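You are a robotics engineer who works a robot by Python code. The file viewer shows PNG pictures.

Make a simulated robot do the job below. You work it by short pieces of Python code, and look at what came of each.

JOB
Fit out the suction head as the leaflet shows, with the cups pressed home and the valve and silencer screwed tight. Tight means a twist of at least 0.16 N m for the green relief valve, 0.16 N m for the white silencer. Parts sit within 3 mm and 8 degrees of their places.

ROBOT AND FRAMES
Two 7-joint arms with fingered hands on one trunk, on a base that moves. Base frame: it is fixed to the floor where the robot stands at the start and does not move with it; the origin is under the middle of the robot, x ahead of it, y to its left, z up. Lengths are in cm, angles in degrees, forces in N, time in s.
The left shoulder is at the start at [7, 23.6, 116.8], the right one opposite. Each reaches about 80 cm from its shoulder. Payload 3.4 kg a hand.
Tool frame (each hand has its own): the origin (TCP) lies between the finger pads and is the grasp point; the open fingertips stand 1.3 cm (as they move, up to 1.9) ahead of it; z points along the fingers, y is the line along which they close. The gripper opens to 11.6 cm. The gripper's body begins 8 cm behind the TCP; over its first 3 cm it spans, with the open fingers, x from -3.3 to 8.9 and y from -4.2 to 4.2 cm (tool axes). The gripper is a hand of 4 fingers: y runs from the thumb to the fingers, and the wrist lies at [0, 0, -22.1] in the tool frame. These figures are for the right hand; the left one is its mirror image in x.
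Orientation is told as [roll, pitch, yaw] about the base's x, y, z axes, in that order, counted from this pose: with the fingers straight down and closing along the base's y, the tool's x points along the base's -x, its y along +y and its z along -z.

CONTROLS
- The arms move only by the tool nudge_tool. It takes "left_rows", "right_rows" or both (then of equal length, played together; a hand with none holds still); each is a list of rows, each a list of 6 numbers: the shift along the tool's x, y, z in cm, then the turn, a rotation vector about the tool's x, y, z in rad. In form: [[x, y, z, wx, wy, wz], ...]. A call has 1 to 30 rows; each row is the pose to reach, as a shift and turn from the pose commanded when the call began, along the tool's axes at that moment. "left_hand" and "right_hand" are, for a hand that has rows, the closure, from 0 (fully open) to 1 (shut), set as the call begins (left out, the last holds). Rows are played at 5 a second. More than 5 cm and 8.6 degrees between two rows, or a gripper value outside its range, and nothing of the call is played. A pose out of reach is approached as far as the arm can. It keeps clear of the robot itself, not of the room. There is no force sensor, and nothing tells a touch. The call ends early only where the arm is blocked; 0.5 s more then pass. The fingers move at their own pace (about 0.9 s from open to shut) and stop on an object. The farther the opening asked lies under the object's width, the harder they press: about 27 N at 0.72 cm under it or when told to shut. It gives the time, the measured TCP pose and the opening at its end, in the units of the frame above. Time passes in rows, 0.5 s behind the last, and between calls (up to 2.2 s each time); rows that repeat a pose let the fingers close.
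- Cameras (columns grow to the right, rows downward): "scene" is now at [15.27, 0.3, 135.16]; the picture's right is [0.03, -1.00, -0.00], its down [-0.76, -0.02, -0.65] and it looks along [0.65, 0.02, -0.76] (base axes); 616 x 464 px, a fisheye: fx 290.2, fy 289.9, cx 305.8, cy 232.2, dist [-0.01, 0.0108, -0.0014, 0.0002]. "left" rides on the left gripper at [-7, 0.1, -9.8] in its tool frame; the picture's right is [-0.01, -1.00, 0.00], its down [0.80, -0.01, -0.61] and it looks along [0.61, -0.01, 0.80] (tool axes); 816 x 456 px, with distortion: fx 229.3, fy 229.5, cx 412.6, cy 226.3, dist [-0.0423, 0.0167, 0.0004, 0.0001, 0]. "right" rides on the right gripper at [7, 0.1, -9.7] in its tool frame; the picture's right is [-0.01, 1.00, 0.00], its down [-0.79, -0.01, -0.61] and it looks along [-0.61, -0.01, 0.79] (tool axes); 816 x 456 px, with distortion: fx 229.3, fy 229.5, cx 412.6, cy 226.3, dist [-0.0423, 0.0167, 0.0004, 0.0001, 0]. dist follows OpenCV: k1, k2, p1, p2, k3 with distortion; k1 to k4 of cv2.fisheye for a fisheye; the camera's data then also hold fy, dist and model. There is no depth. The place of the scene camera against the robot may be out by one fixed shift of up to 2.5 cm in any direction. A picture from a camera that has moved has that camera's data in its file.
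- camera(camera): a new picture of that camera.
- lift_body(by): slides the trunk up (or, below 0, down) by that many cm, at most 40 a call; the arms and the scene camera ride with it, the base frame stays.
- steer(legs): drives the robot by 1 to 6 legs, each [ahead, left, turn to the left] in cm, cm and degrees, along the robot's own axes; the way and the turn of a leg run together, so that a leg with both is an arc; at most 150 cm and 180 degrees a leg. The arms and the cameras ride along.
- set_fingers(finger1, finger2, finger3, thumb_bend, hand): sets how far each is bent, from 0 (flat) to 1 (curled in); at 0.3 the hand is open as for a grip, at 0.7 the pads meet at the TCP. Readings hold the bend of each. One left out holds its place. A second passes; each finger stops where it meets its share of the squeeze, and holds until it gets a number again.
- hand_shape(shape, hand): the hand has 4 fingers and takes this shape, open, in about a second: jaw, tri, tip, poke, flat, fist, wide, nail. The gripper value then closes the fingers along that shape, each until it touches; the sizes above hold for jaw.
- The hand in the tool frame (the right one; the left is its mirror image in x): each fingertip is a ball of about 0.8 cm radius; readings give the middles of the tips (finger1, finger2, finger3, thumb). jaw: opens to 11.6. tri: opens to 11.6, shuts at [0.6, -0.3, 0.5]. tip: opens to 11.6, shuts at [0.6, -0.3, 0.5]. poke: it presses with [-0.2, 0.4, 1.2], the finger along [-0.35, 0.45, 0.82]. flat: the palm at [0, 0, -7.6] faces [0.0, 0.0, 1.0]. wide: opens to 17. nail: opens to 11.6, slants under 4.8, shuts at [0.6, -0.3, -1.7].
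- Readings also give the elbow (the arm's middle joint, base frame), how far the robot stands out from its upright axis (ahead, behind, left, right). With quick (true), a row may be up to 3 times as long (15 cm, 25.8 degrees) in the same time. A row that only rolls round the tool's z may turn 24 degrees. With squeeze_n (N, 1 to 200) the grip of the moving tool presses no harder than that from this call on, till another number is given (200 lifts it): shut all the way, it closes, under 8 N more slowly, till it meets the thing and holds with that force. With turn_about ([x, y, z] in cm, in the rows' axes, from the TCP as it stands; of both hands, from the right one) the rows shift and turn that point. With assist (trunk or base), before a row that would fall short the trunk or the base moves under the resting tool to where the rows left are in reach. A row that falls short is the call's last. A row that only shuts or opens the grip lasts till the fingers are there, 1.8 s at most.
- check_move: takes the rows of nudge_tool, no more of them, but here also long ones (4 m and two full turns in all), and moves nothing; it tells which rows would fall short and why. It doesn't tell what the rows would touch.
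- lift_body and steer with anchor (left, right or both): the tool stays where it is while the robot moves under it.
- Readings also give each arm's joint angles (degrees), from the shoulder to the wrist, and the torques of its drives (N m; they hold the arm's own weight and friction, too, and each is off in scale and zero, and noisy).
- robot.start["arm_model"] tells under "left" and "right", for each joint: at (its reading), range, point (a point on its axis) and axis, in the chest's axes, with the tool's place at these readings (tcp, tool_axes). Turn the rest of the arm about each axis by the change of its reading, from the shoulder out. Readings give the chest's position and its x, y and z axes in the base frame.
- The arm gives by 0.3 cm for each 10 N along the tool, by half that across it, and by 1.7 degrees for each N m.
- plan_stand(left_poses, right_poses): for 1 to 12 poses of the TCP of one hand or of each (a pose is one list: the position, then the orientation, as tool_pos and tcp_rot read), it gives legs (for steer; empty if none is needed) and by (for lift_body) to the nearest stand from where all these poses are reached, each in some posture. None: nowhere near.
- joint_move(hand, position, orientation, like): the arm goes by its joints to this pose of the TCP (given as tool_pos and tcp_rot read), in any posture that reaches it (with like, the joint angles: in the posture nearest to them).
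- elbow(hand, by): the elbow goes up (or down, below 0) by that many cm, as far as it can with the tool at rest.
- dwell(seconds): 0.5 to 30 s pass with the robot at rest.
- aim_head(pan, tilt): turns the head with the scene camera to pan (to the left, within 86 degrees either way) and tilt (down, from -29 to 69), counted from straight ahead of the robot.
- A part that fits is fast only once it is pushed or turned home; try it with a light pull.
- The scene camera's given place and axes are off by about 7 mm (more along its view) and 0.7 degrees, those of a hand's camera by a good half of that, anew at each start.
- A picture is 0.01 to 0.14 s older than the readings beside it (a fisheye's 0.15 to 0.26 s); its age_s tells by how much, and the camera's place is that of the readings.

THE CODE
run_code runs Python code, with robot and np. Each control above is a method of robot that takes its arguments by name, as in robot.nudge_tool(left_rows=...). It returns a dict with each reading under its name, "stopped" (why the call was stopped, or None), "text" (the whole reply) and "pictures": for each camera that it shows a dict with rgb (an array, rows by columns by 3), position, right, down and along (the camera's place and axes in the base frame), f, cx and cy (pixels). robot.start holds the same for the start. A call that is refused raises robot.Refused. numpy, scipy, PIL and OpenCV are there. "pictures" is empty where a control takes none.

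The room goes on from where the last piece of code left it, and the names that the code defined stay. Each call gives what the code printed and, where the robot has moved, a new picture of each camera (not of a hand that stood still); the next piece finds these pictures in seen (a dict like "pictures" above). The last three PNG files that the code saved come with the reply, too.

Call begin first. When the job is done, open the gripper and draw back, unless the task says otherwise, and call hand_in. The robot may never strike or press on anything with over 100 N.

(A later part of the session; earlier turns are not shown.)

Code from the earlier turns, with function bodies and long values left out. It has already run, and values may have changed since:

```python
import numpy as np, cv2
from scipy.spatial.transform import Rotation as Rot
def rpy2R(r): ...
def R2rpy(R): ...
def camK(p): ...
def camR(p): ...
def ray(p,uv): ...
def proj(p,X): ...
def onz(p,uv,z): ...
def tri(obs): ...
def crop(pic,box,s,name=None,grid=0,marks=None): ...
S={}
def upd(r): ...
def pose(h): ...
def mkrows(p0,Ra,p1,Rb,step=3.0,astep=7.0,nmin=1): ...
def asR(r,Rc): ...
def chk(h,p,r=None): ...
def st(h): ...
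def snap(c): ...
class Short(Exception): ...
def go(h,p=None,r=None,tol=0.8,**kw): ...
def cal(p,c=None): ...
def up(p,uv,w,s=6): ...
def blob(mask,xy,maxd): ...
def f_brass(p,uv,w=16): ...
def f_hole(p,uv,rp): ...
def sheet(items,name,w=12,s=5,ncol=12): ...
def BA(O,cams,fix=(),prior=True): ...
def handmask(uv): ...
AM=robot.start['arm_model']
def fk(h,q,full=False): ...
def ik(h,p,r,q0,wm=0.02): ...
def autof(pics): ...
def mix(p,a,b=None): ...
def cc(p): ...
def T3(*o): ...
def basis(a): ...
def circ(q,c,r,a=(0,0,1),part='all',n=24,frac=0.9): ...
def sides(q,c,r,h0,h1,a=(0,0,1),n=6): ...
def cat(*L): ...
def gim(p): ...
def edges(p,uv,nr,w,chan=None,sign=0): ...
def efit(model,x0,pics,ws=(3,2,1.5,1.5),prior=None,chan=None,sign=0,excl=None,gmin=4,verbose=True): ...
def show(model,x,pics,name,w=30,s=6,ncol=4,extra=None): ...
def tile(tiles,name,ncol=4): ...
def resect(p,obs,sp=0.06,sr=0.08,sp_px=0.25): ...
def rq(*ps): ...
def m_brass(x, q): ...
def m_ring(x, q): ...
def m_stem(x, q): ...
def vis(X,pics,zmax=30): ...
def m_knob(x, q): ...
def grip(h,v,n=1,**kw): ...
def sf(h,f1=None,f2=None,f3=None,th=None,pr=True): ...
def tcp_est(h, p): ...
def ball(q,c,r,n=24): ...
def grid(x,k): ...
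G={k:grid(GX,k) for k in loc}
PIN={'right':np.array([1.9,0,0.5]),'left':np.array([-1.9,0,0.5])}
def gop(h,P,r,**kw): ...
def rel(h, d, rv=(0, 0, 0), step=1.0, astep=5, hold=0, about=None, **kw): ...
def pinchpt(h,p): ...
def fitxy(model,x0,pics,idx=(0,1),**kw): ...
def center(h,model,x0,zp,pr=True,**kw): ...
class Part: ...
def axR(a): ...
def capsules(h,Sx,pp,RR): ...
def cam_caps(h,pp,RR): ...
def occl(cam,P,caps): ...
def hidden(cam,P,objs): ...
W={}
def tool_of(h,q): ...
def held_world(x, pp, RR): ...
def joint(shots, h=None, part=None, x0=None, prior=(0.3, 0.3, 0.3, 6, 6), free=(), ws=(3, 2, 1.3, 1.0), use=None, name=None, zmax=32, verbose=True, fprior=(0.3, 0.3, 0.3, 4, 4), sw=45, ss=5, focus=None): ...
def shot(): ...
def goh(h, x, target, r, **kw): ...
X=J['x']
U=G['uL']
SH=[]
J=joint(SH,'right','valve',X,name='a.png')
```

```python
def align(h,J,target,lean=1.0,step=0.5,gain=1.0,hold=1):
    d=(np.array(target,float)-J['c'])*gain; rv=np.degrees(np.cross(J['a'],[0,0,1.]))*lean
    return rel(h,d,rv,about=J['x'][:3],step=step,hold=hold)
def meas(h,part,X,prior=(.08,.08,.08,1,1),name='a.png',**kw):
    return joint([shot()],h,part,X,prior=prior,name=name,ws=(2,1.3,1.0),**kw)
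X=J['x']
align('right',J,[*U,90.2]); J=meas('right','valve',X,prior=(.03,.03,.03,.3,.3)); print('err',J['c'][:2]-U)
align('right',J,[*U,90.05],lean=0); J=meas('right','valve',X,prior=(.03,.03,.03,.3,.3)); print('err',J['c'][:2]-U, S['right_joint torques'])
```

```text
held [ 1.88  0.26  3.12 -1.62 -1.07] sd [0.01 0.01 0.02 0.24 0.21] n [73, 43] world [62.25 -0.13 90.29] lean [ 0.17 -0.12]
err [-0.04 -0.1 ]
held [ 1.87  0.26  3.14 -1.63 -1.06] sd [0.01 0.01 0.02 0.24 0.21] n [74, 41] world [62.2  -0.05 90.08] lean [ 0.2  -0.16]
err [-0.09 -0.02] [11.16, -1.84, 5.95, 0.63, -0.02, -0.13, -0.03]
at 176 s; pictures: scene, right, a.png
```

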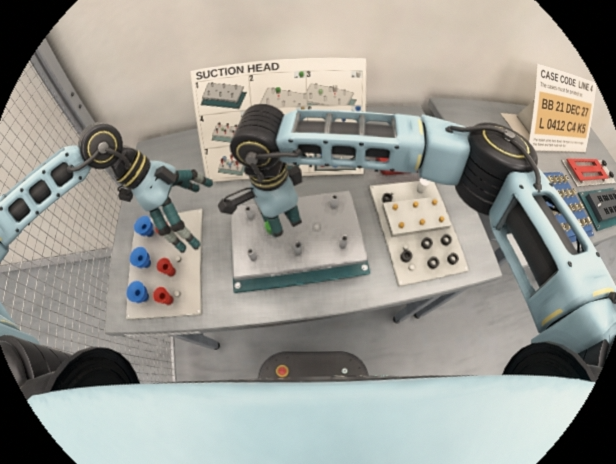

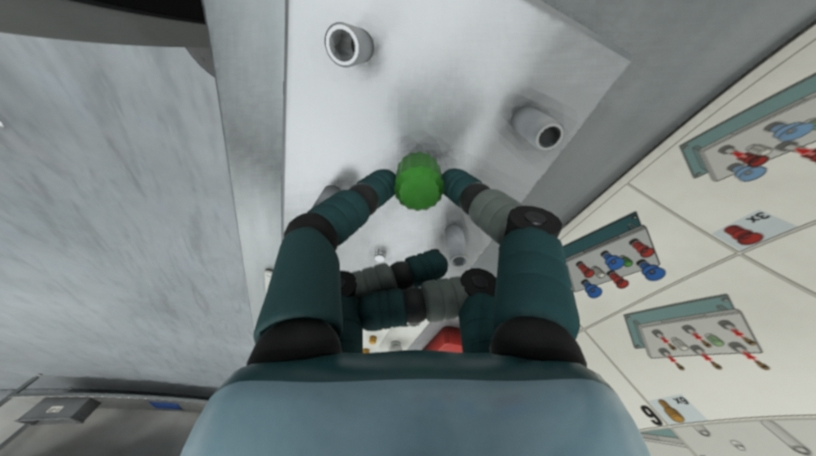

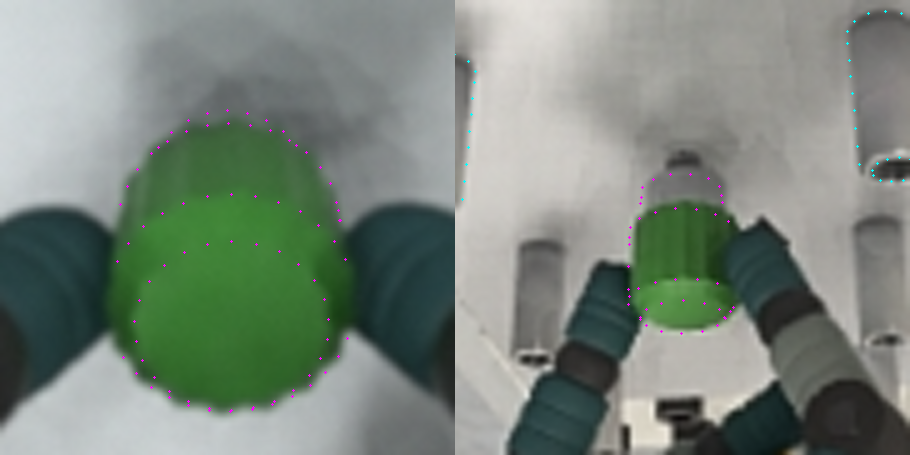

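```python
rel('right',[0.06,0.02,0],hold=1)
for i in range(4):
    rel('right',[0,0,-0.2],hold=1); J=meas('right','valve',X,verbose=False); print(J['c'],J['x'],np.degrees(J['a'][:2]),S['right_tool_pos'],S['right_joint torques'])
```

```text
[62.28 -0.04 89.87] [ 1.88  0.23  3.17 -2.14 -1.06] [ 0.49 -0.56] [63.01, -1.55, 92.99] [11.46, -1.68, 5.93, 0.45, -0.25, -0.22, -0.04]
[62.28  0.01 89.8 ] [ 1.91  0.21  3.11 -2.12 -1.51] [ 0.11 -0.84] [63.15, -1.55, 92.97] [11.01, -0.69, 5.71, 0.43, -0.24, -0.19, -0.02]
[62.29  0.01 89.78] [ 1.89  0.19  3.08 -2.03 -1.41] [ 0.14 -0.81] [63.14, -1.59, 92.96] [9.65, -1.96, 4.7, 0.37, -0.16, -0.52, -0.04]
[62.25  0.02 89.75] [ 1.87  0.2   3.02 -2.16 -1.36] [ 0.21 -1.04] [63.0, -1.58, 92.78] [8.35, -2.33, 3.55, 0.46, -0.09, -0.69, -0.04]
at 178 s; pictures: scene, right, a.png
```

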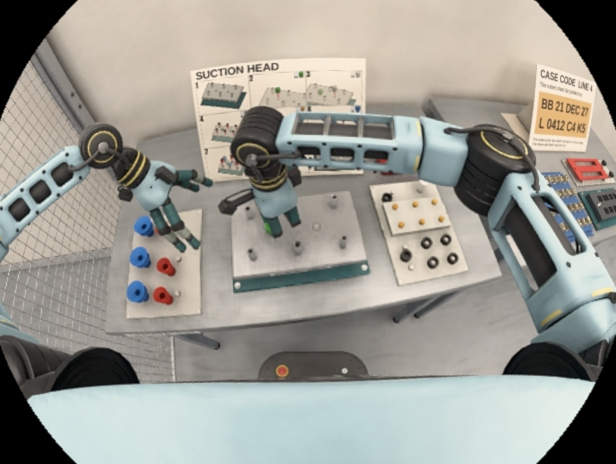

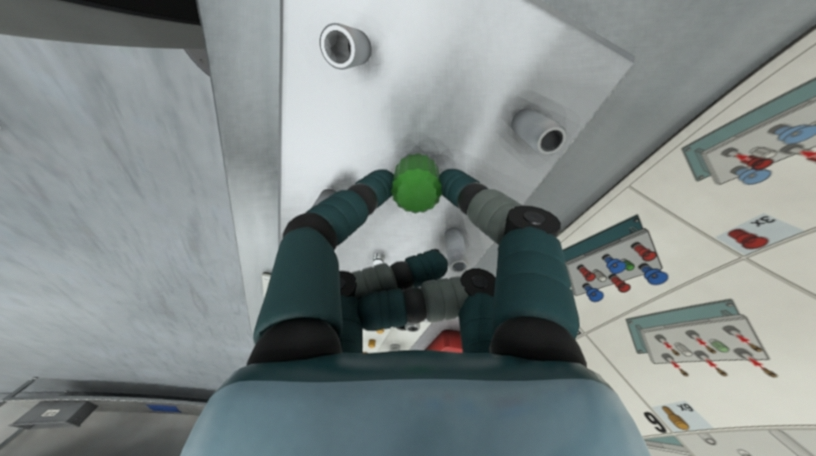

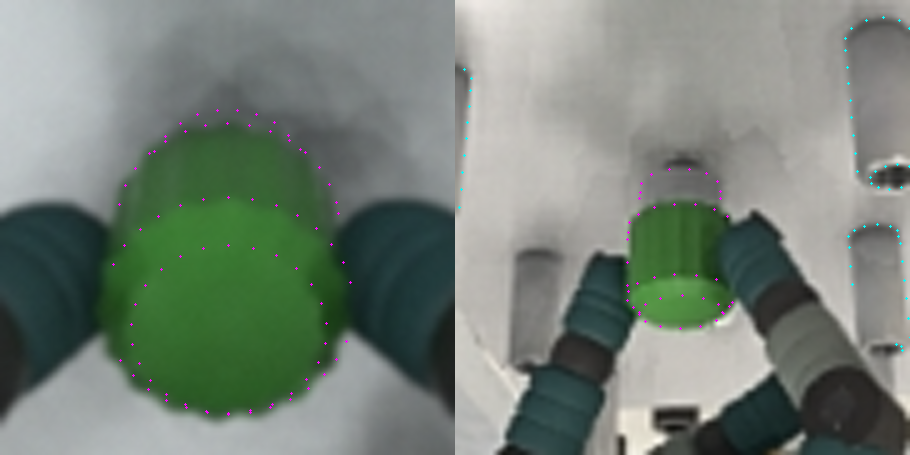

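```python
J=joint([shot()],'right','valve',J['x'],prior=(.15,.15,.15,2,2),ws=(3,2,1.3,1)); X=J['x']
def twist(h,deg,X,dz=0,astep=8):
    return rel(h,[0,0,dz],[0,0,-deg],about=X[:3],astep=astep,hold=1)
for i in range(2):
    o=twist('right',60,X); J=meas('right','valve',X,prior=(.15,.15,.15,2,2),verbose=False); print(J['c'],J['x'],np.degrees(J['a'][:2]),S['right_tool_pos'],S['right_tcp_rot'],S['right_joint torques'],S['right_fingertips'][0],S['right_fingertips'][3])
```

```text
held [ 1.87  0.17  2.97 -2.69 -1.9 ] sd [0.02 0.02 0.02 0.45 0.36] n [74, 40] world [62.27  0.02 89.78] lean [-0.   -1.76]
[62.28  0.07 89.76] [ 1.92  0.16  2.78 -2.76 -1.58] [-1.96 -1.27] [61.13, -1.46, 92.55] [-0.6, -0.6, -119.8] [8.91, -1.23, 3.66, 0.47, -0.2, 0.06, 0.03] [1.84, 1.97, 0.75] [1.8, -1.58, 0.8]
[62.29  0.12 89.75] [ 1.93  0.16  2.76 -2.16 -1.32] [-1.36  1.12] [60.51, 0.27, 92.51] [-0.1, -0.8, 179.9] [8.04, -2.36, 3.6, 2.09, 0.61, -0.06, 0.03] [1.96, 2.12, 0.7] [1.94, -1.58, 0.84]
at 183 s; pictures: scene, right, a.png
```

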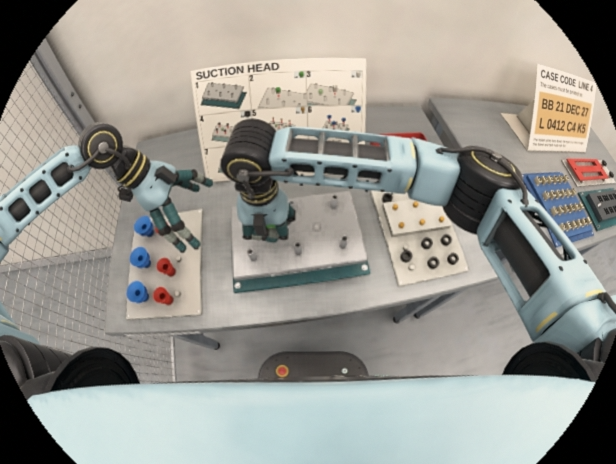

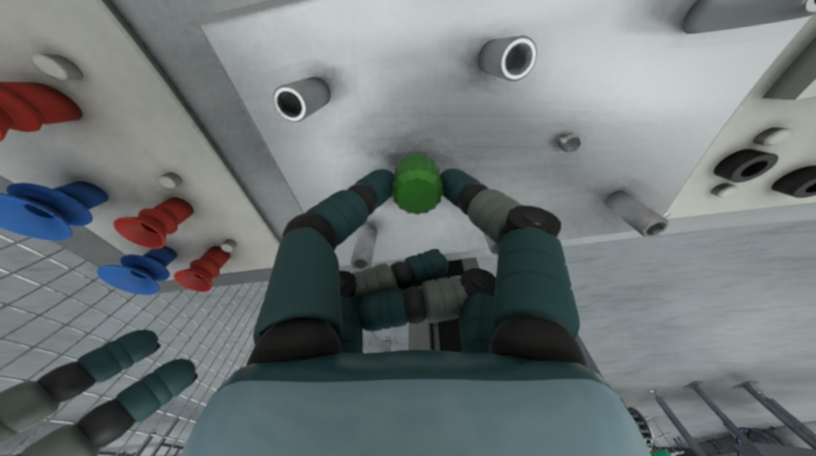

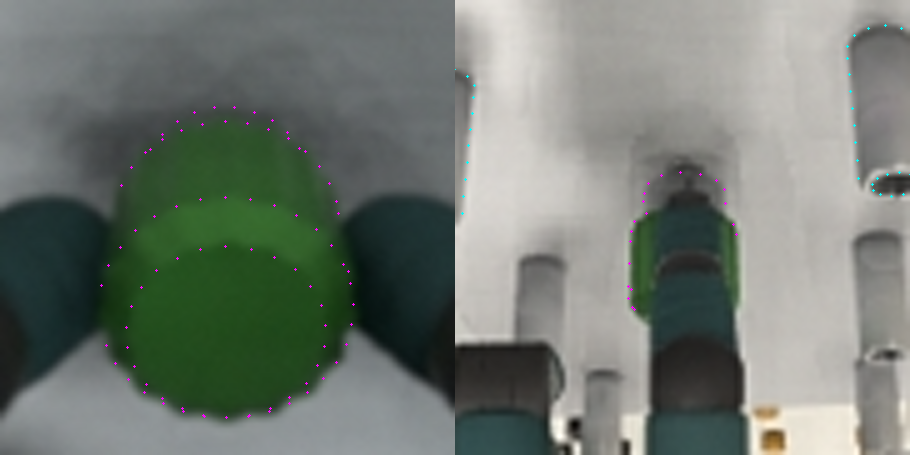

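```python
def rep(J,h='right'): print(J['c'],J['x'],np.degrees(J['a'][:2]),S[h+'_tool_pos'],S[h+'_tcp_rot'],S[h+'_joint torques'],S[h+'_fingertips'][0],S[h+'_fingertips'][3])
X=J['x']; tl=[]
for i in range(3):
    o=twist('right',55,X); J=meas('right','valve',X,prior=(.15,.15,.15,2,2),verbose=False,name='-'); rep(J); tl+=J['tiles']
tile(tl,'a.png',2)
```

```text
[62.28 -0.07 89.69] [ 1.92  0.19  2.79 -2.02 -1.03] [0.26 1.68] [61.55, 1.66, 92.52] [0.2, -0.8, 124.8] [9.09, -4.05, 4.84, 2.03, 0.21, -0.75, 0.0] [1.96, 2.12, 0.7] [1.94, -1.58, 0.84]
[62.27 -0.04 89.67] [ 1.92  0.18  2.84 -2.65 -0.85] [1.68 1.37] [63.13, 1.7, 92.5] [0.3, -0.8, 69.8] [10.19, -4.4, 5.18, 2.66, 0.02, -0.67, 0.03] [1.96, 2.12, 0.7] [1.94, -1.58, 0.84]
[62.26 -0.03 89.66] [ 1.92  0.16  2.79 -1.4  -0.69] [ 0.97 -0.79] [64.1, 0.22, 92.5] [0.4, -0.7, 14.9] [10.24, -3.43, 4.64, 2.07, -0.74, -0.81, 0.05] [1.96, 2.12, 0.7] [1.94, -1.58, 0.84]
at 188 s; pictures: scene, right, a.png
```

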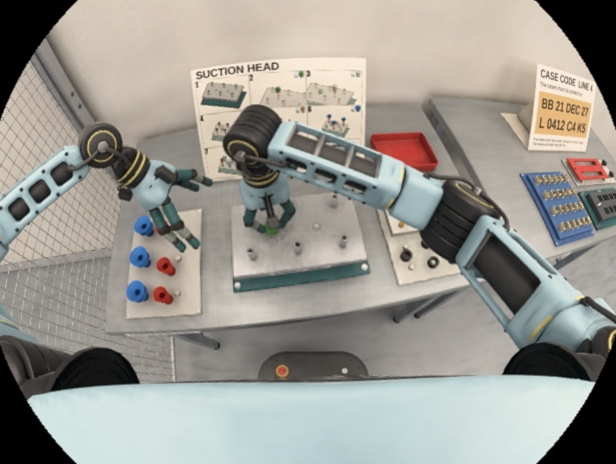

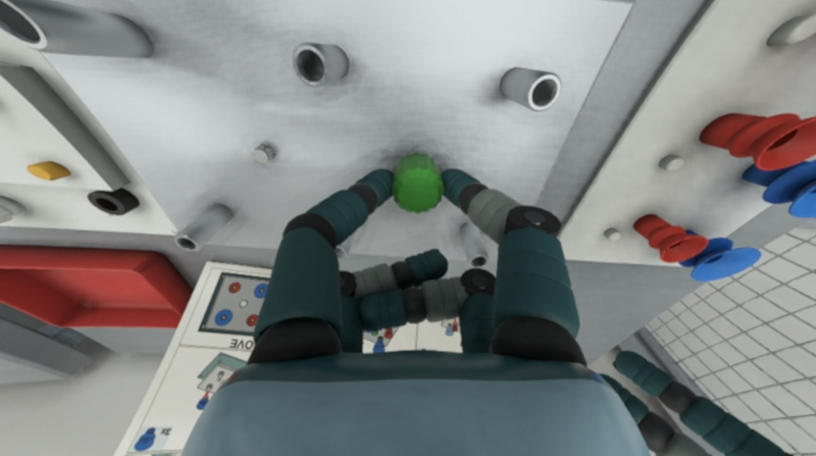

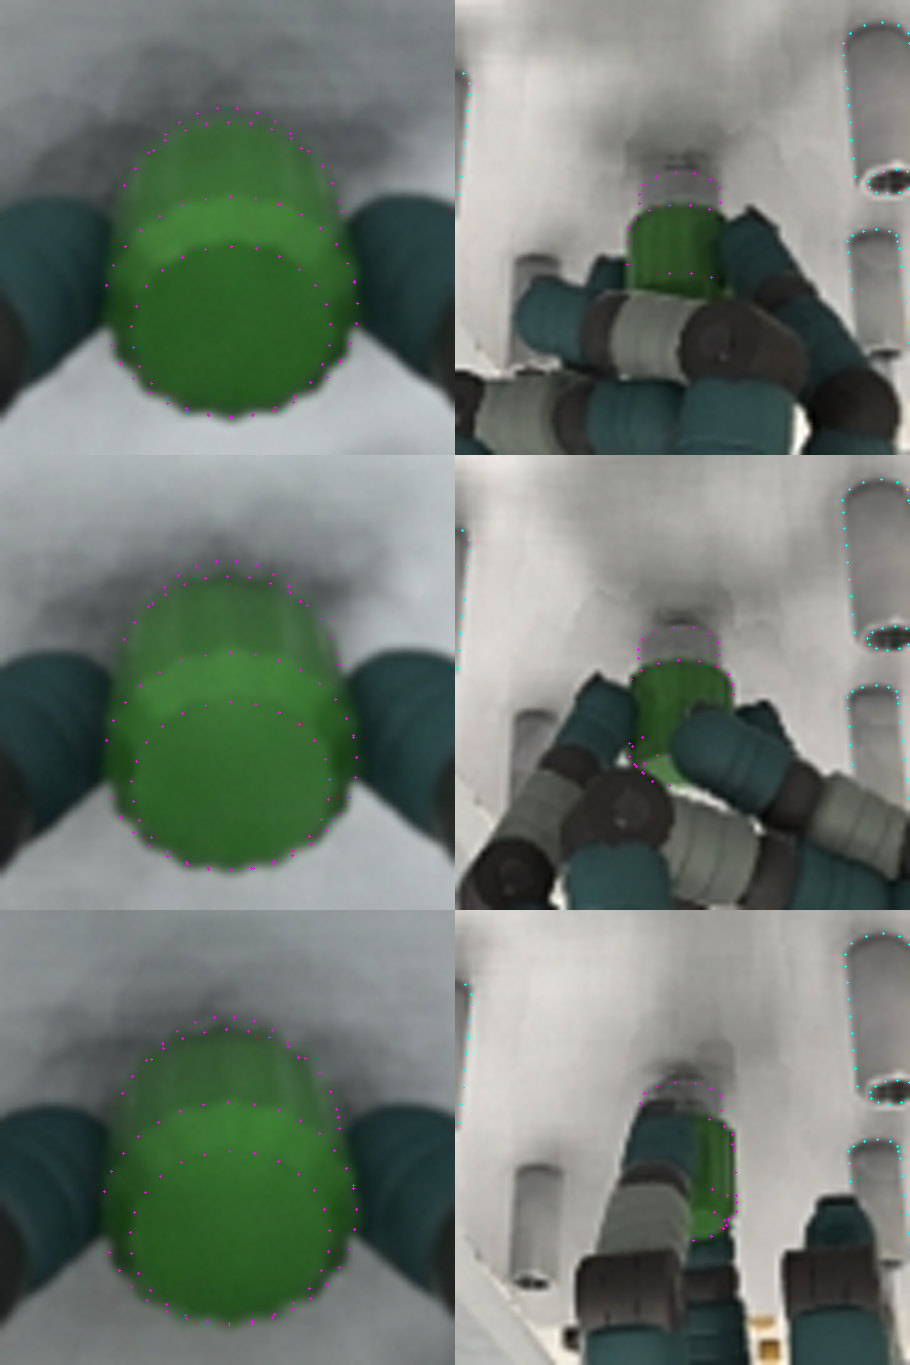

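```python
twist('right',-30,X)
for i in range(3):
    rel('right',[0,0,0.2],hold=1); J=meas('right','valve',X,prior=(.15,.15,.15,2,2),verbose=False); rep(J)
```

```text
[62.26 -0.01 89.67] [ 1.95  0.19  2.79 -1.93 -1.18] [ 1.57 -0.28] [63.86, 1.2, 92.52] [0.1, -1.0, 44.7] [10.74, -3.03, 5.2, 3.01, -0.19, -0.36, -0.01] [1.96, 2.12, 0.7] [1.94, -1.58, 0.84]
[62.26  0.01 89.71] [ 1.92  0.18  2.87 -1.36 -1.2 ] [ 1.14 -0.76] [63.74, 1.12, 92.61] [0.2, -1.1, 44.7] [13.61, -4.26, 7.02, 4.04, -0.2, -0.56, 0.01] [1.85, 2.15, 0.79] [1.94, -1.58, 0.84]
[62.27 -0.   89.84] [ 1.97  0.17  2.88 -1.51 -1.29] [ 1.18 -0.84] [63.81, 1.22, 92.71] [0.2, -1.2, 44.7] [13.85, -5.27, 7.36, 3.98, 0.0, -0.49, 0.0] [1.85, 2.15, 0.79] [1.94, -1.58, 0.84]
at 191 s; pictures: scene, right, a.png
```

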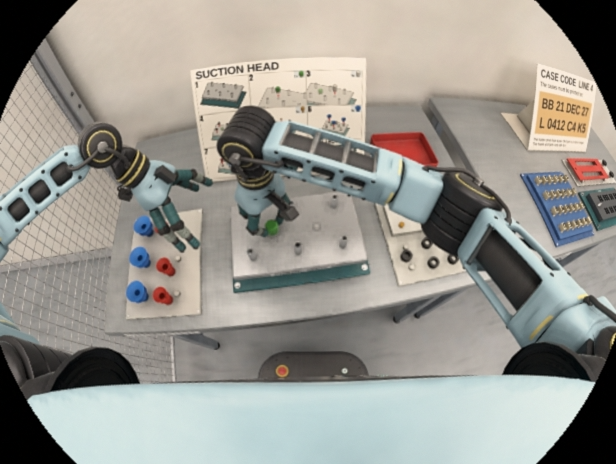

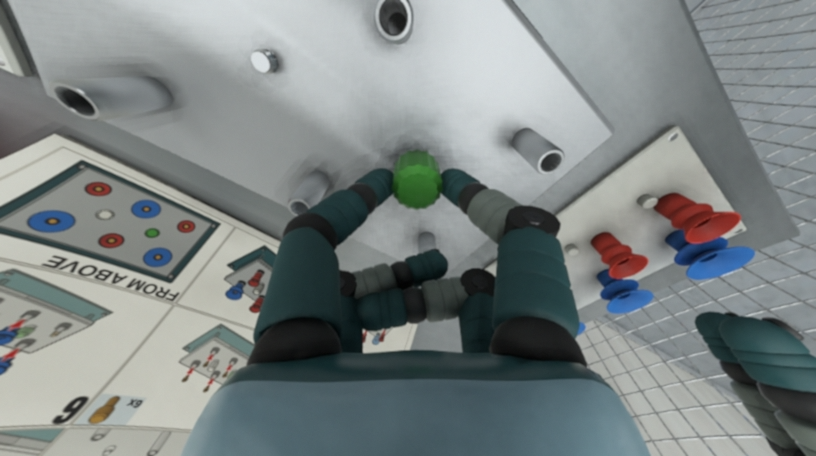

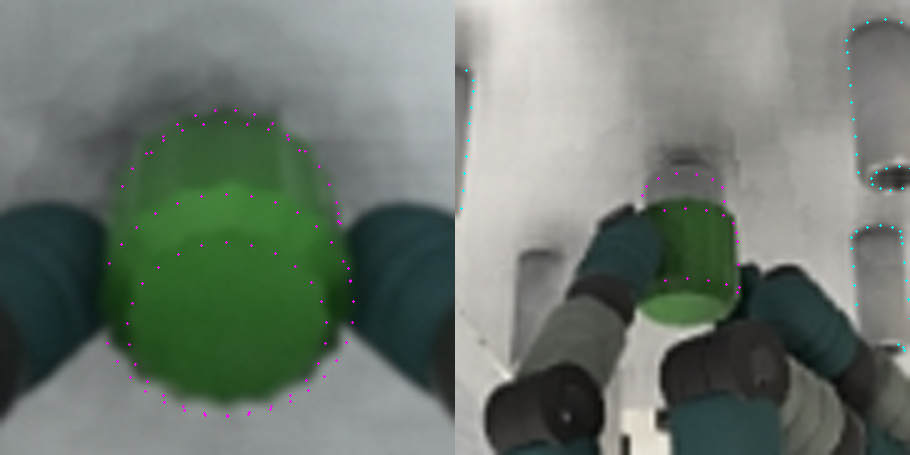

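```python
rel('right',[0,0,-0.3],hold=1)
sf('right',0.57,None,None,0.57); sf('right',0.57,None,None,0.57)
W['valve']=('valve',[*U,89.67])
def yawnow(h):
    return S[h+'_tcp_rot'][2]
def wind(h,P,yaw_from,yaw_to,off=0.2):
    # rotate about the vertical through the pinch point, then settle on the pose
    d=yaw_to-yaw_from; n=int(np.ceil(abs(d)/200))
    for i in range(n): rel(h,[0,0,0],[0,0,d/n],astep=8.3)
    return place_pinch(h,P,yaw_to)
def place_pinch(h,P,yaw,off=(0,0.2,0),it=2,pitch=0):
    for i in range(it):
        p=snap(h); pp,RR=tcp_est(h,p); Rt=rpy2R([0,pitch,yaw]); c=PIN[h]+off
        rv=Rot.from_matrix(Rt@RR.T).as_rotvec(); d=np.array(P)-(pp+RR@c)
        if np.linalg.norm(d)<0.07 and np.degrees(np.linalg.norm(rv))<0.4: break
        rel(h,d,np.degrees(rv),about=c,hold=1)
wind('right',[*U,92.05],45,320); st('right')
J=joint([shot()],free=['valve'],name='a.png',fprior=(.1,.1,.2,1,1)); print(tool_of('right',J['Q'][0])[0]+tool_of('right',J['Q'][0])[1]@[1.9,0.2,0.5])
```

```text
{'finger1': 0.57, 'thumb_bend': 0.57} w 4.28 [0.56, 1.0, 0.84, 0.56] [[1.79, 2.84, 0.52], [-1.95, -1.92, -4.45], [-1.87, 1.11, -1.58], [1.94, -2.87, 0.45]]
{'finger1': 0.57, 'thumb_bend': 0.57} w 4.16 [0.56, 1.0, 0.84, 0.56] [[1.79, 2.84, 0.52], [-1.95, -1.92, -4.45], [-1.87, 1.11, -1.58], [1.83, -2.79, 0.45]]
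right t 202.5 pos [63.73, -1.38, 92.59] rot [0.0, 0.1, -40.1] w 4.17 q [80.1, 2.7, -94.7, 82.5, -99.3, 83.5, -149.1]
valve [62.28 -0.02 89.7 ] lean [ 0.17 -0.48] sd [0.01 0.01 0.02 0.33 0.36]
[62.38  0.03 92.08]
at 203 s; pictures: scene, right, a.png
```

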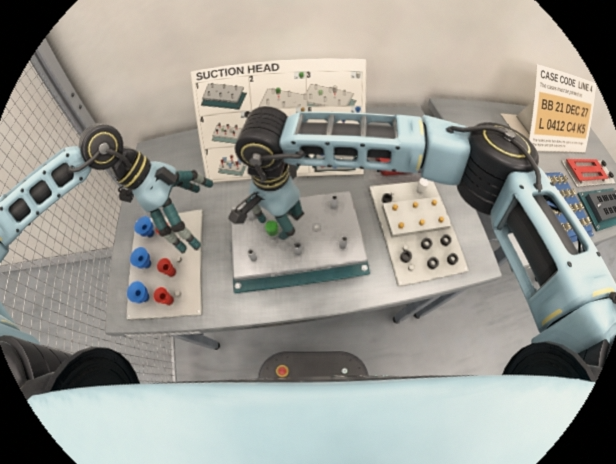

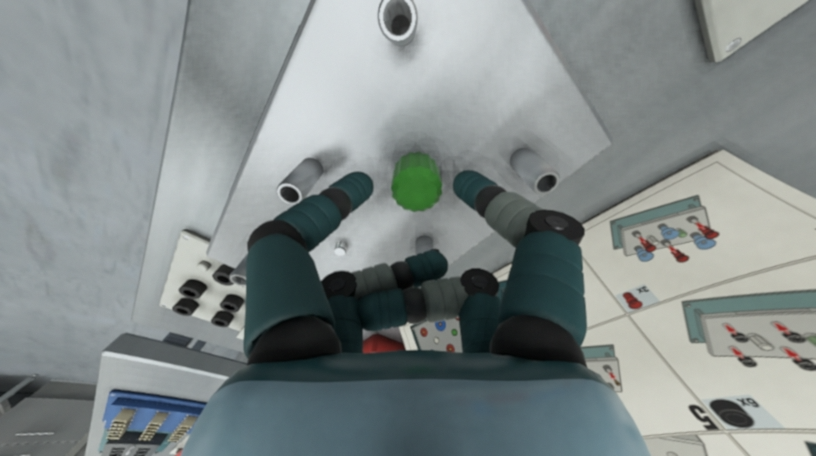

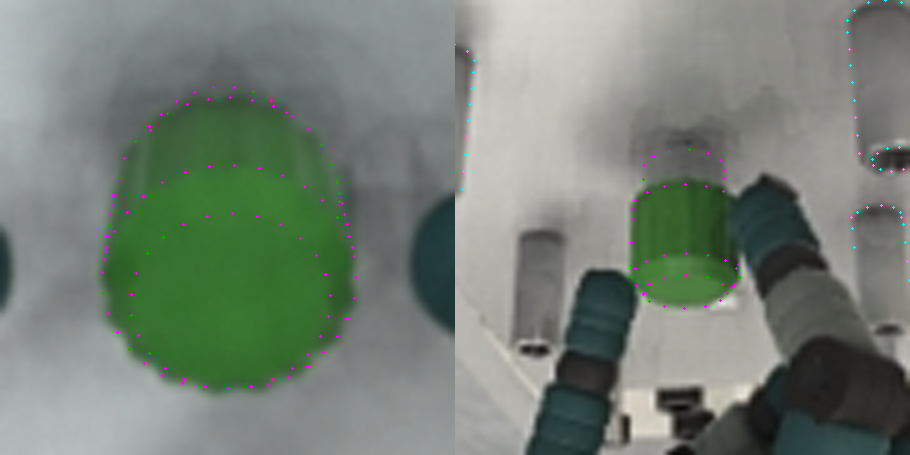

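```python
def close(h,pre,b=0.7):
    sf(h,pre,None,None,pre,pr=False); sf(h,b,None,None,b,pr=False); print('closed',S[h+'_width'],S[h+'_bend'],S[h+'_fingertips'][0],S[h+'_fingertips'][3])
def turn(h,total,piece,dzturn=-0.15,c=(1.9,0.2,0.5),lim=0.12):
    n=int(np.ceil(total/piece))
    for i in range(n):
        o=twist(h,total/n,np.array(c),dz=dzturn*total/n/360); tq=S[h+'_joint torques']
        print(S[h+'_tcp_rot'],S[h+'_tool_pos'],tq,S[h+'_width'])
        if o['stopped'] or abs(tq[6])>lim: return False
    return True
def standing(k,name='a.png'):
    J=joint([shot()],free=[k],name=name,fprior=(.1,.1,.2,1,1)); W[k]=(W[k][0],[*W[k][1][:2],J['O'][k][1][2]]); return J
close('right',0.61); print(S['right_joint torques'])
turn('right',310,62)
sf('right',0.57,None,None,0.57); J=standing('valve')
```

```text
closed 2.1 [0.57, 1.0, 0.84, 0.7] [1.88, 2.61, 0.8] [1.83, -1.05, 0.56]
[12.73, -1.39, 7.4, -0.95, -1.67, -2.39, 0.16]
[-0.5, 0.6, -101.2] [61.15, -1.72, 92.57] [13.92, 3.26, 5.92, -3.82, -3.09, 0.17, 0.27] 2.1
{'finger1': 0.57, 'thumb_bend': 0.57} w 4.27 [0.56, 1.0, 0.84, 0.56] [[1.95, 2.97, 0.48], [-1.95, -1.92, -4.45], [-1.87, 1.11, -1.58], [1.93, -2.86, 0.54]]
valve [62.28  0.03 89.67] lean [-0.24 -0.66] sd [0.02 0.02 0.02 0.39 0.41]
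at 208 s; pictures: scene, right, a.png
```

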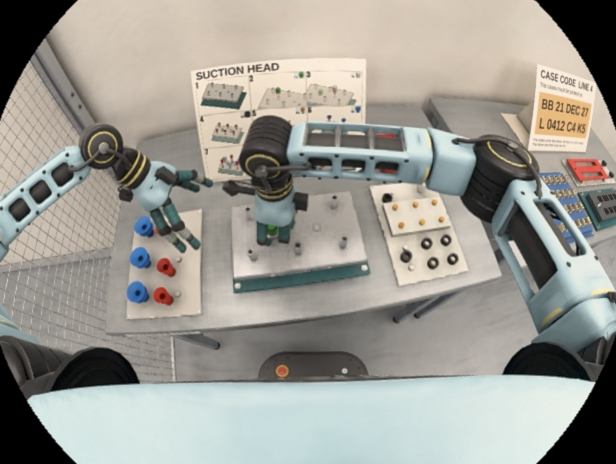

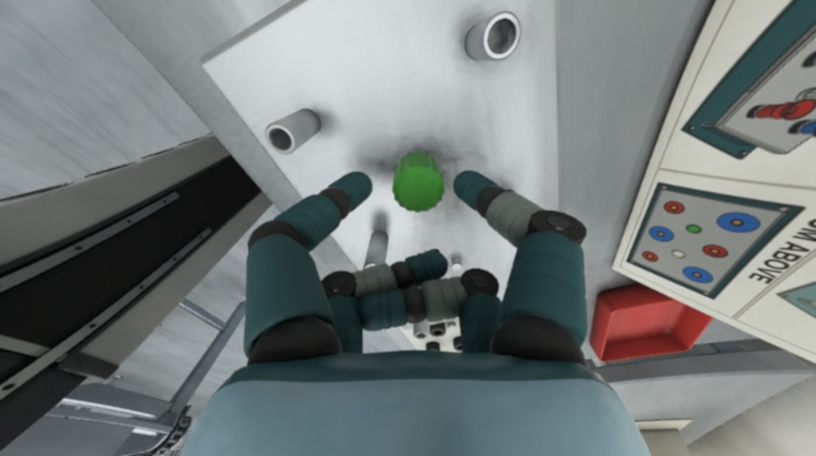

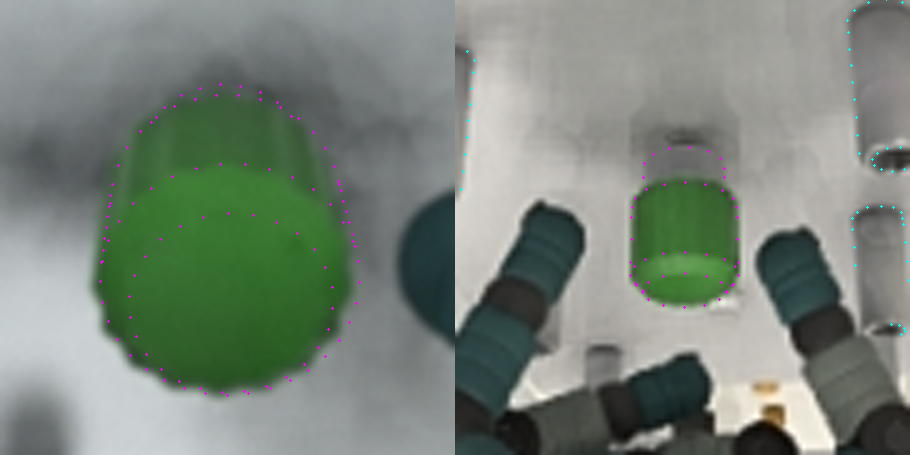

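```python
def close(h,pre,th,f=0.75):
    sf(h,pre,None,None,pre,pr=False); sf(h,f,None,None,th,pr=False); print('closed',S[h+'_width'],S[h+'_bend'],S[h+'_fingertips'][0],S[h+'_fingertips'][3],S[h+'_joint torques'])
def wind(h,P,yaw_from,yaw_to,off=(0,0,0)):
    d=yaw_to-yaw_from; n=int(np.ceil(abs(d)/200))
    for i in range(n): rel(h,[0,0,0],[0,0,d/n],astep=8.3)
    return place_pinch(h,P,yaw_to,off=off)
wind('right',[*U,92.0],259,320); print(S['right_joint torques'])
close('right',0.61,0.65,0.7)
```

```text
[12.09, -0.83, 6.15, 1.12, 0.1, -0.04, 0.02]
closed 2.13 [0.6, 1.0, 0.84, 0.64] [1.97, 2.14, 0.73] [1.92, -1.5, 0.43] [13.33, -1.73, 8.17, -0.07, -1.07, -1.92, 0.16]
at 214 s; pictures: scene, right
```

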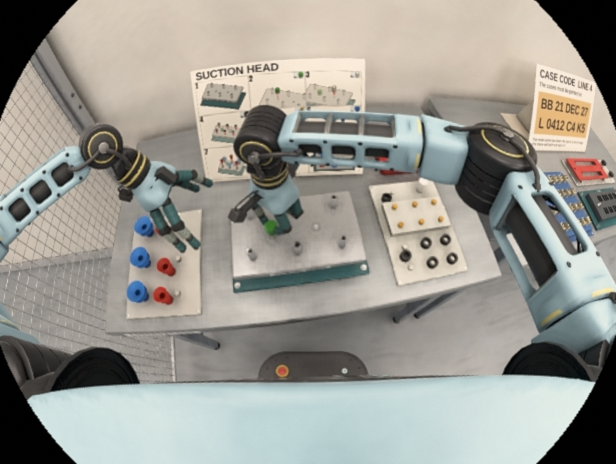

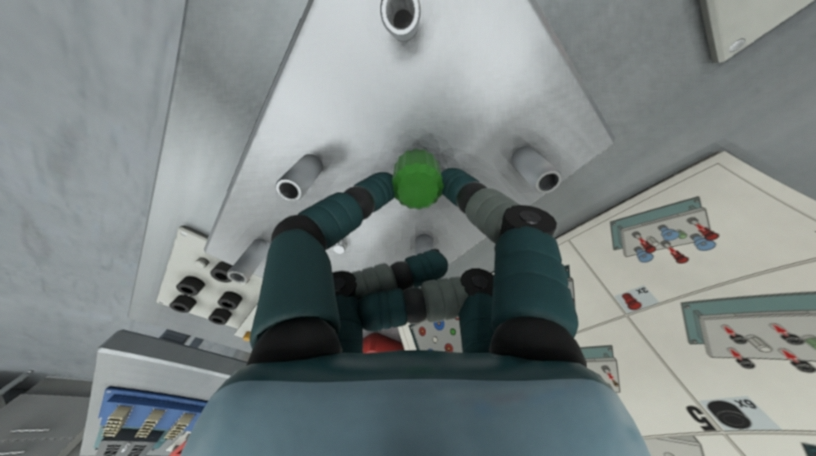

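```python
lib8=r'''
def jaxes(h,q):
    m=AM[h]; R=np.eye(3); t=np.zeros(3); pts=[];ax=[]
    for i in range(7):
        a=np.array(m['axis'][i]);a=a/np.linalg.norm(a); p=np.array(m['point'][i])
        pts.append(R@p+t); ax.append(R@a)
        Ri=Rot.from_rotvec(a*np.radians(q[i]-m['at'][i])).as_matrix(); t=R@(p-Ri@p)+t; R=R@Ri
    Cx=np.array(S['chest axes']).T; c=np.array(S['chest position'])
    return np.array(pts)@Cx.T+c,np.array(ax)@Cx.T
def torq(h,n=1):
    T=[S[h+'_joint torques']]
    for i in range(n-1): upd(robot.dwell(seconds=0.5)); T.append(S[h+'_joint torques'])
    return np.mean(T,0)
TB={'right':np.array([0,-0.08,0.0]),'left':np.array([-0.05,-0.05,-0.02])}
def wrench(h,c=None,n=1):
    # outside force (base x,y) and twist about the vertical at tool point c, from the three wrist drives
    tq=torq(h,n); q=S[h+'_joint angles']; P,R=fk(h,q); X=P+R@(PIN[h] if c is None else np.array(c)); pts,ax=jaxes(h,q)
    A=np.array([np.r_[np.cross(ax[i],(X-pts[i])/100)[:2],ax[i][2]] for i in (4,5,6)])
    return np.linalg.solve(A,-(tq[4:]-TB[h]))
def jac_force(h,dt,c=None):
    q=S[h+'_joint angles']; P,R=fk(h,q); X=P+R@(PIN[h] if c is None else np.array(c)); pts,ax=jaxes(h,q)
    A=np.array([np.cross(ax[i],(X-pts[i])/100) for i in range(7)]); w=1/np.array([.7,.7,.5,.5,.12,.12,.05])
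    return np.linalg.lstsq(A*w[:,None],-dt*w,rcond=None)[0]
def relax(h,k=0.025,it=3,tol=1.5):
    for i in range(it):
        f=wrench(h)
        if np.hypot(*f[:2])<tol: break
        rel(h,np.r_[np.clip(f[:2]*k,-.3,.3),0],hold=1)
    return wrench(h)
'''
open('lib8.py','w').write(lib8); exec(lib8)
print(wrench('right'), pose('right')[1][:,1])
for i in range(3):
    print(relax('right',it=1),S['right_joint torques'],S['right_fingertips'][0],S['right_fingertips'][3],S['right_width'])
```

```text
[-6.11 -7.21 -0.02] [ 0.63  0.77 -0.  ]
[-2.7  -5.51  0.02] [13.2, -2.23, 7.76, 0.66, -0.39, -1.41, 0.13] [1.93, 2.15, 0.88] [1.8, -1.54, 0.38] 2.14
[-2.57 -3.08  0.03] [12.84, -1.37, 7.38, 0.54, -0.45, -0.86, 0.11] [1.9, 2.23, 0.9] [1.9, -1.42, 0.37] 2.14
[-1.62 -2.07  0.03] [12.59, -1.31, 7.01, 0.73, -0.28, -0.6, 0.08] [1.92, 2.35, 0.9] [1.9, -1.42, 0.37] 2.14
at 215 s; pictures: scene
```

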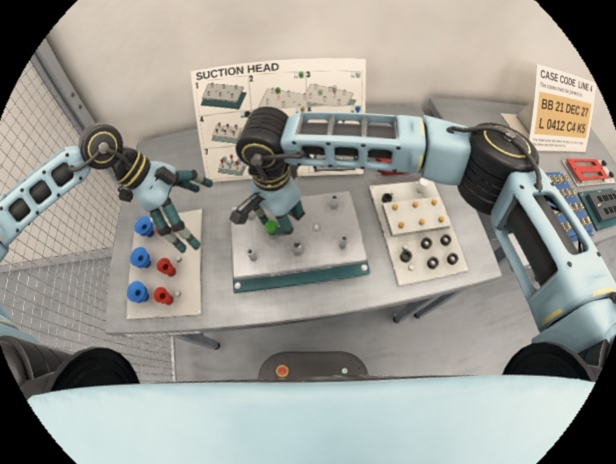

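```python
def gc(h):
    t=np.array(S[h+'_fingertips']); return np.array([PIN[h][0],(t[0,1]+t[3,1])/2,0.5])
def turn(h,total,piece,dzturn=-0.15,lim=0.1,c=None):
    n=int(np.ceil(total/piece)); done=0
    for i in range(n):
        cc_=gc(h) if c is None else np.array(c); f=wrench(h,cc_)
        o=rel(h,np.r_[np.clip(f[:2]*0.02,-.15,.15),dzturn*total/n/360],[0,0,-total/n],about=cc_,astep=8,hold=0); f=wrench(h,cc_); done+=total/n
        print(S[h+'_tcp_rot'],S[h+'_tool_pos'],'F,M',f,S[h+'_joint torques'][:4],S[h+'_width'])
        if o['stopped'] or abs(f[2])>lim: break
    return done
d=turn('right',310,62)
sf('right',0.57,None,None,0.57); J=standing('valve')
```

```text
[0.2, -0.7, -101.5] [61.44, -1.89, 92.42] F,M [-4.41 -1.71  0.04] [12.78, -0.32, 7.7, 0.15] 2.18
[0.1, -1.1, -163.4] [60.28, -0.03, 92.46] F,M [-5.12  2.26  0.01] [13.64, -0.35, 7.5, -0.06] 2.19
[-0.1, -1.4, 134.8] [61.31, 1.74, 92.47] F,M [-1.5   5.83  0.04] [12.3, -0.91, 6.22, 1.38] 2.19
[-0.2, -1.7, 72.4] [63.46, 1.57, 92.4] F,M [1.09 1.11 0.03] [11.43, -4.31, 6.16, 3.11] 2.2
[-0.1, -1.8, 10.5] [64.33, -0.32, 92.42] F,M [ 4.5  -1.61  0.04] [9.46, -5.55, 4.76, 4.87] 2.2
{'finger1': 0.57, 'thumb_bend': 0.57} w 4.2 [0.56, 1.0, 0.84, 0.56] [[1.9, 2.83, 0.45], [-1.95, -1.92, -4.45], [-1.87, 1.11, -1.58], [1.86, -2.76, 0.42]]
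valve [62.28 -0.06 89.54] lean [0.83 0.59] sd [0.02 0.02 0.02 0.36 0.38]
at 227 s; pictures: scene, right, a.png
```

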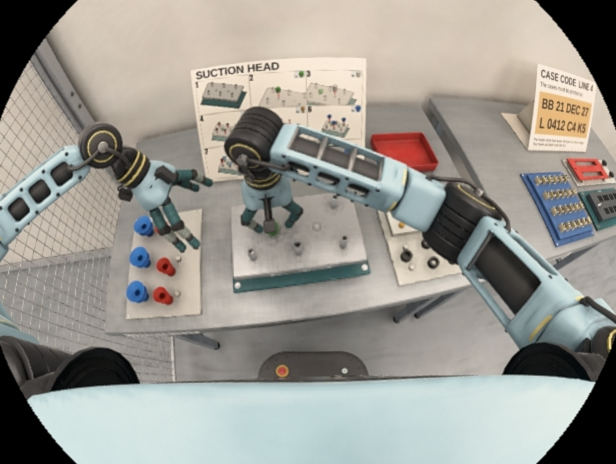

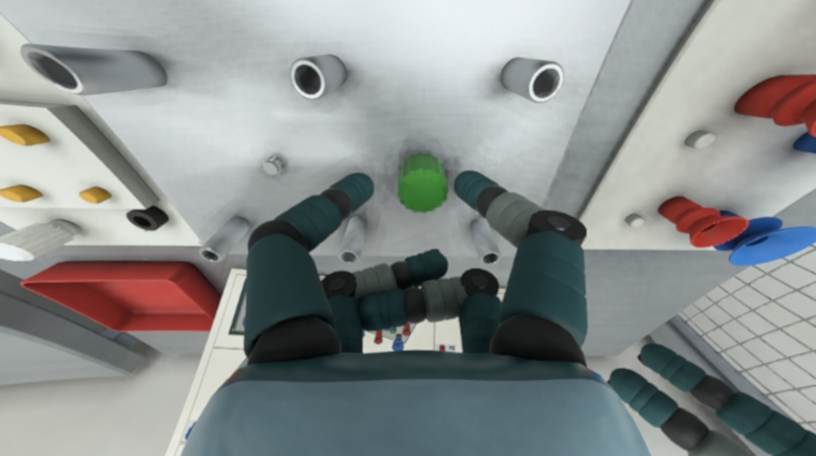

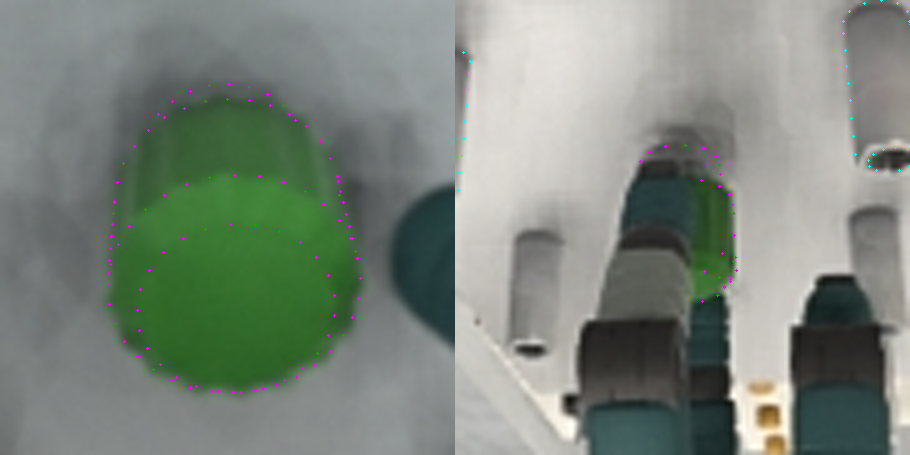

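```python
def roll(h,deg,c,d=(0,0,0),astep=8.3,hold=0):
    # clockwise seen from above = about the tool's +z; d is a base-frame shift
    p0,Ra=pose(h); c=np.array(c,float); n=max(1,int(np.ceil(abs(deg)/astep))); rows=[]
    for i in range(1,n+1):
        w=np.array([0,0,np.radians(deg)*i/n]); rows.append(list(map(float,np.r_[Ra.T@np.array(d,float)*i/n+c-Rot.from_rotvec(w).apply(c),w])))
    return upd(robot.nudge_tool(**{h+'_rows':rows+[rows[-1]]*hold}))
def turn(h,total,piece,dzturn=-0.15,lim=0.1,c=None,pr=True):
    n=int(np.ceil(total/piece)); done=0; Ms=[]
    for i in range(n):
        cc_=gc(h) if c is None else np.array(c); f=wrench(h,cc_)
        o=roll(h,total/n,cc_,np.r_[np.clip(f[:2]*0.025,-.15,.15),dzturn*total/n/360]); f=wrench(h,cc_); done+=total/n; Ms.append(f[2])
        if pr: print(S[h+'_tcp_rot'],S[h+'_tool_pos'],'F,M',f,S[h+'_joint torques'][:4],S[h+'_width'])
        if o['stopped'] or abs(f[2])>lim: break
    return done,Ms
def wind(h,P,yaw_from,yaw_to,off=(0,0,0)):
    d=yaw_to-yaw_from; n=int(np.ceil(abs(d)/200))
    for i in range(n): roll(h,-d/n,PIN[h])
    return place_pinch(h,P,yaw_to,off=off)
yaw=10
for cyc in range(3):
    wind('right',[*U,W['valve'][1][2]+2.35],yaw,320)
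    close('right',0.605,0.63,0.7); print(relax('right'))
    d,Ms=turn('right',310,52,pr=False); yaw=320-d; print(d,np.array(Ms),S['right_tcp_rot'],wrench('right'))
    if d<309 or abs(Ms[-1])>0.1: break
    sf('right',0.57,None,None,0.57,pr=False); J=standing('valve')
```

```text
closed 2.24 [0.61, 1.0, 0.84, 0.63] [1.93, 1.91, 0.95] [1.84, -1.88, 0.49] [10.34, -1.37, 5.02, 1.17, 0.15, 0.07, -0.02]
[ 0.78  0.55 -0.  ]
310.0 [0.01 0.02 0.05 0.02 0.01 0.04] [0.0, 0.1, 10.3] [ 2.43 -0.42  0.04]
valve [62.28 -0.03 89.41] lean [ 1.06 -0.06] sd [0.02 0.02 0.02 0.36 0.37]
closed 2.18 [0.62, 1.0, 0.84, 0.63] [1.88, 1.93, 0.79] [1.92, -1.74, 0.44] [10.52, -1.02, 5.17, 0.59, 0.0, -0.22, -0.03]
[-0.08 -0.61 -0.04]
310.0 [-0.02 -0.05  0.01  0.03  0.04  0.04] [0.2, 0.0, 9.9] [-0.67  1.7   0.04]
valve [62.28 -0.04 89.27] lean [ 1.06 -0.31] sd [0.01 0.02 0.02 0.35 0.37]
closed 2.17 [0.63, 1.0, 0.84, 0.61] [1.86, 1.76, 0.69] [1.87, -1.92, 0.4] [12.25, -1.43, 6.88, 0.65, -0.24, -0.87, 0.1]
[ 1.57 -1.37  0.03]
206.66666666666666 [0.06 0.03 0.03 0.12] [-0.4, -0.3, 113.5] [1.22 2.51 0.12]
at 298 s; pictures: scene, right, a.png
```

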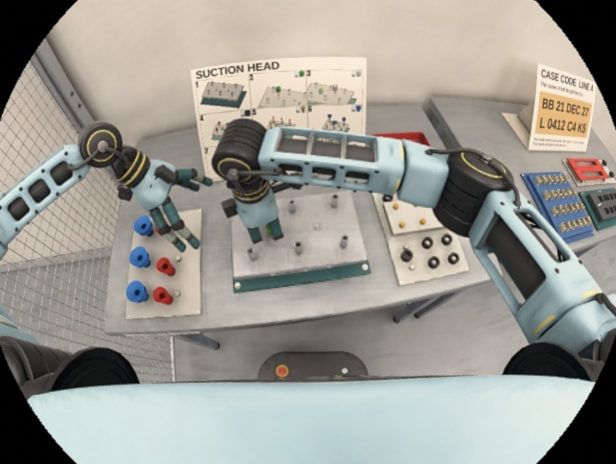

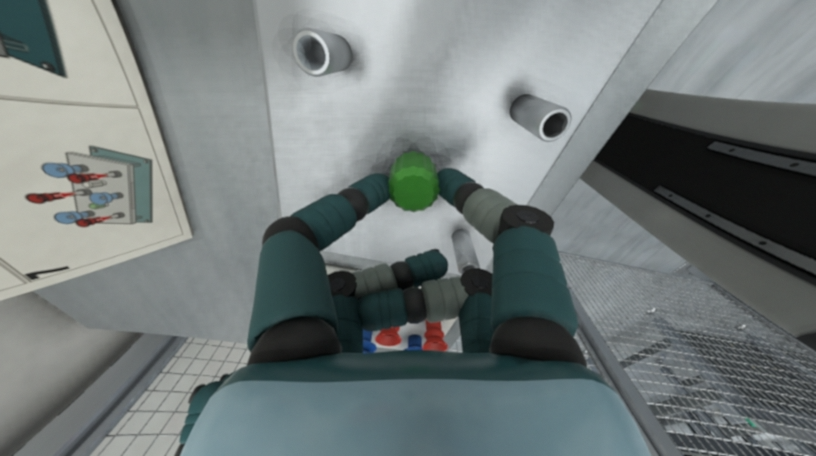

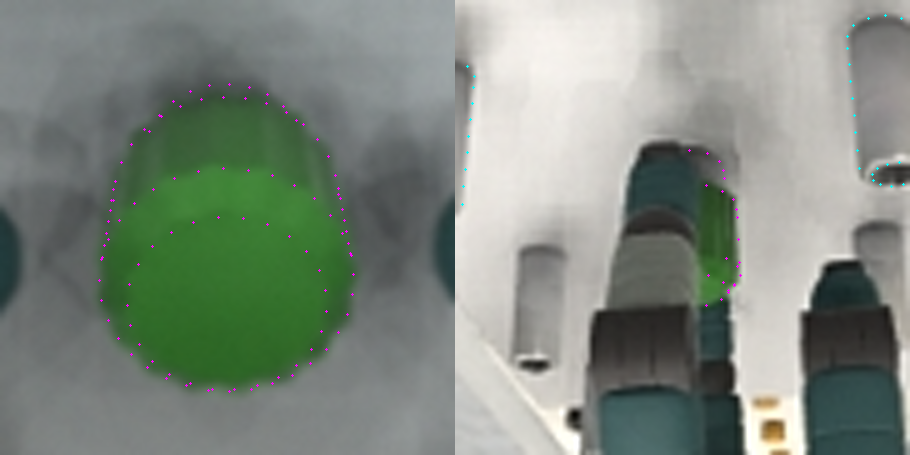

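```python
tl=[crop(snap('right'),(365,135,465,225),4)]
for i in range(5):
    roll('right',10,gc('right')); f=wrench('right',gc('right'),n=3); print(S['right_tcp_rot'],f,S['right_joint torques'][4:],S['right_fingertips'][0],S['right_fingertips'][3]); tl.append(crop(snap('right'),(365,135,465,225),4))
    if f[2]>0.3: break
tile(tl,'a.png',3)
```

```text
[-0.2, -0.4, 103.7] [2.79 4.62 0.1 ] [0.49, 1.08, 0.17] [1.99, 1.9, 0.81] [1.73, -1.83, 0.24]
[-0.2, -0.4, 93.9] [3.26 8.08 0.16] [0.53, 1.92, 0.24] [1.83, 1.77, 0.83] [1.73, -1.83, 0.24]
[-0.1, -0.6, 83.5] [3.73 3.98 0.1 ] [0.68, 0.91, 0.16] [1.87, 1.92, 0.77] [1.73, -1.83, 0.24]
[0.1, -0.6, 73.6] [5.33 5.72 0.13] [1.02, 1.46, 0.19] [1.87, 1.92, 0.77] [1.73, -1.83, 0.24]
[0.0, -0.4, 63.4] [6.47 4.09 0.07] [1.28, 1.04, 0.14] [1.87, 1.92, 0.77] [1.73, -1.83, 0.24]
at 308 s; pictures: scene, right, a.png
```

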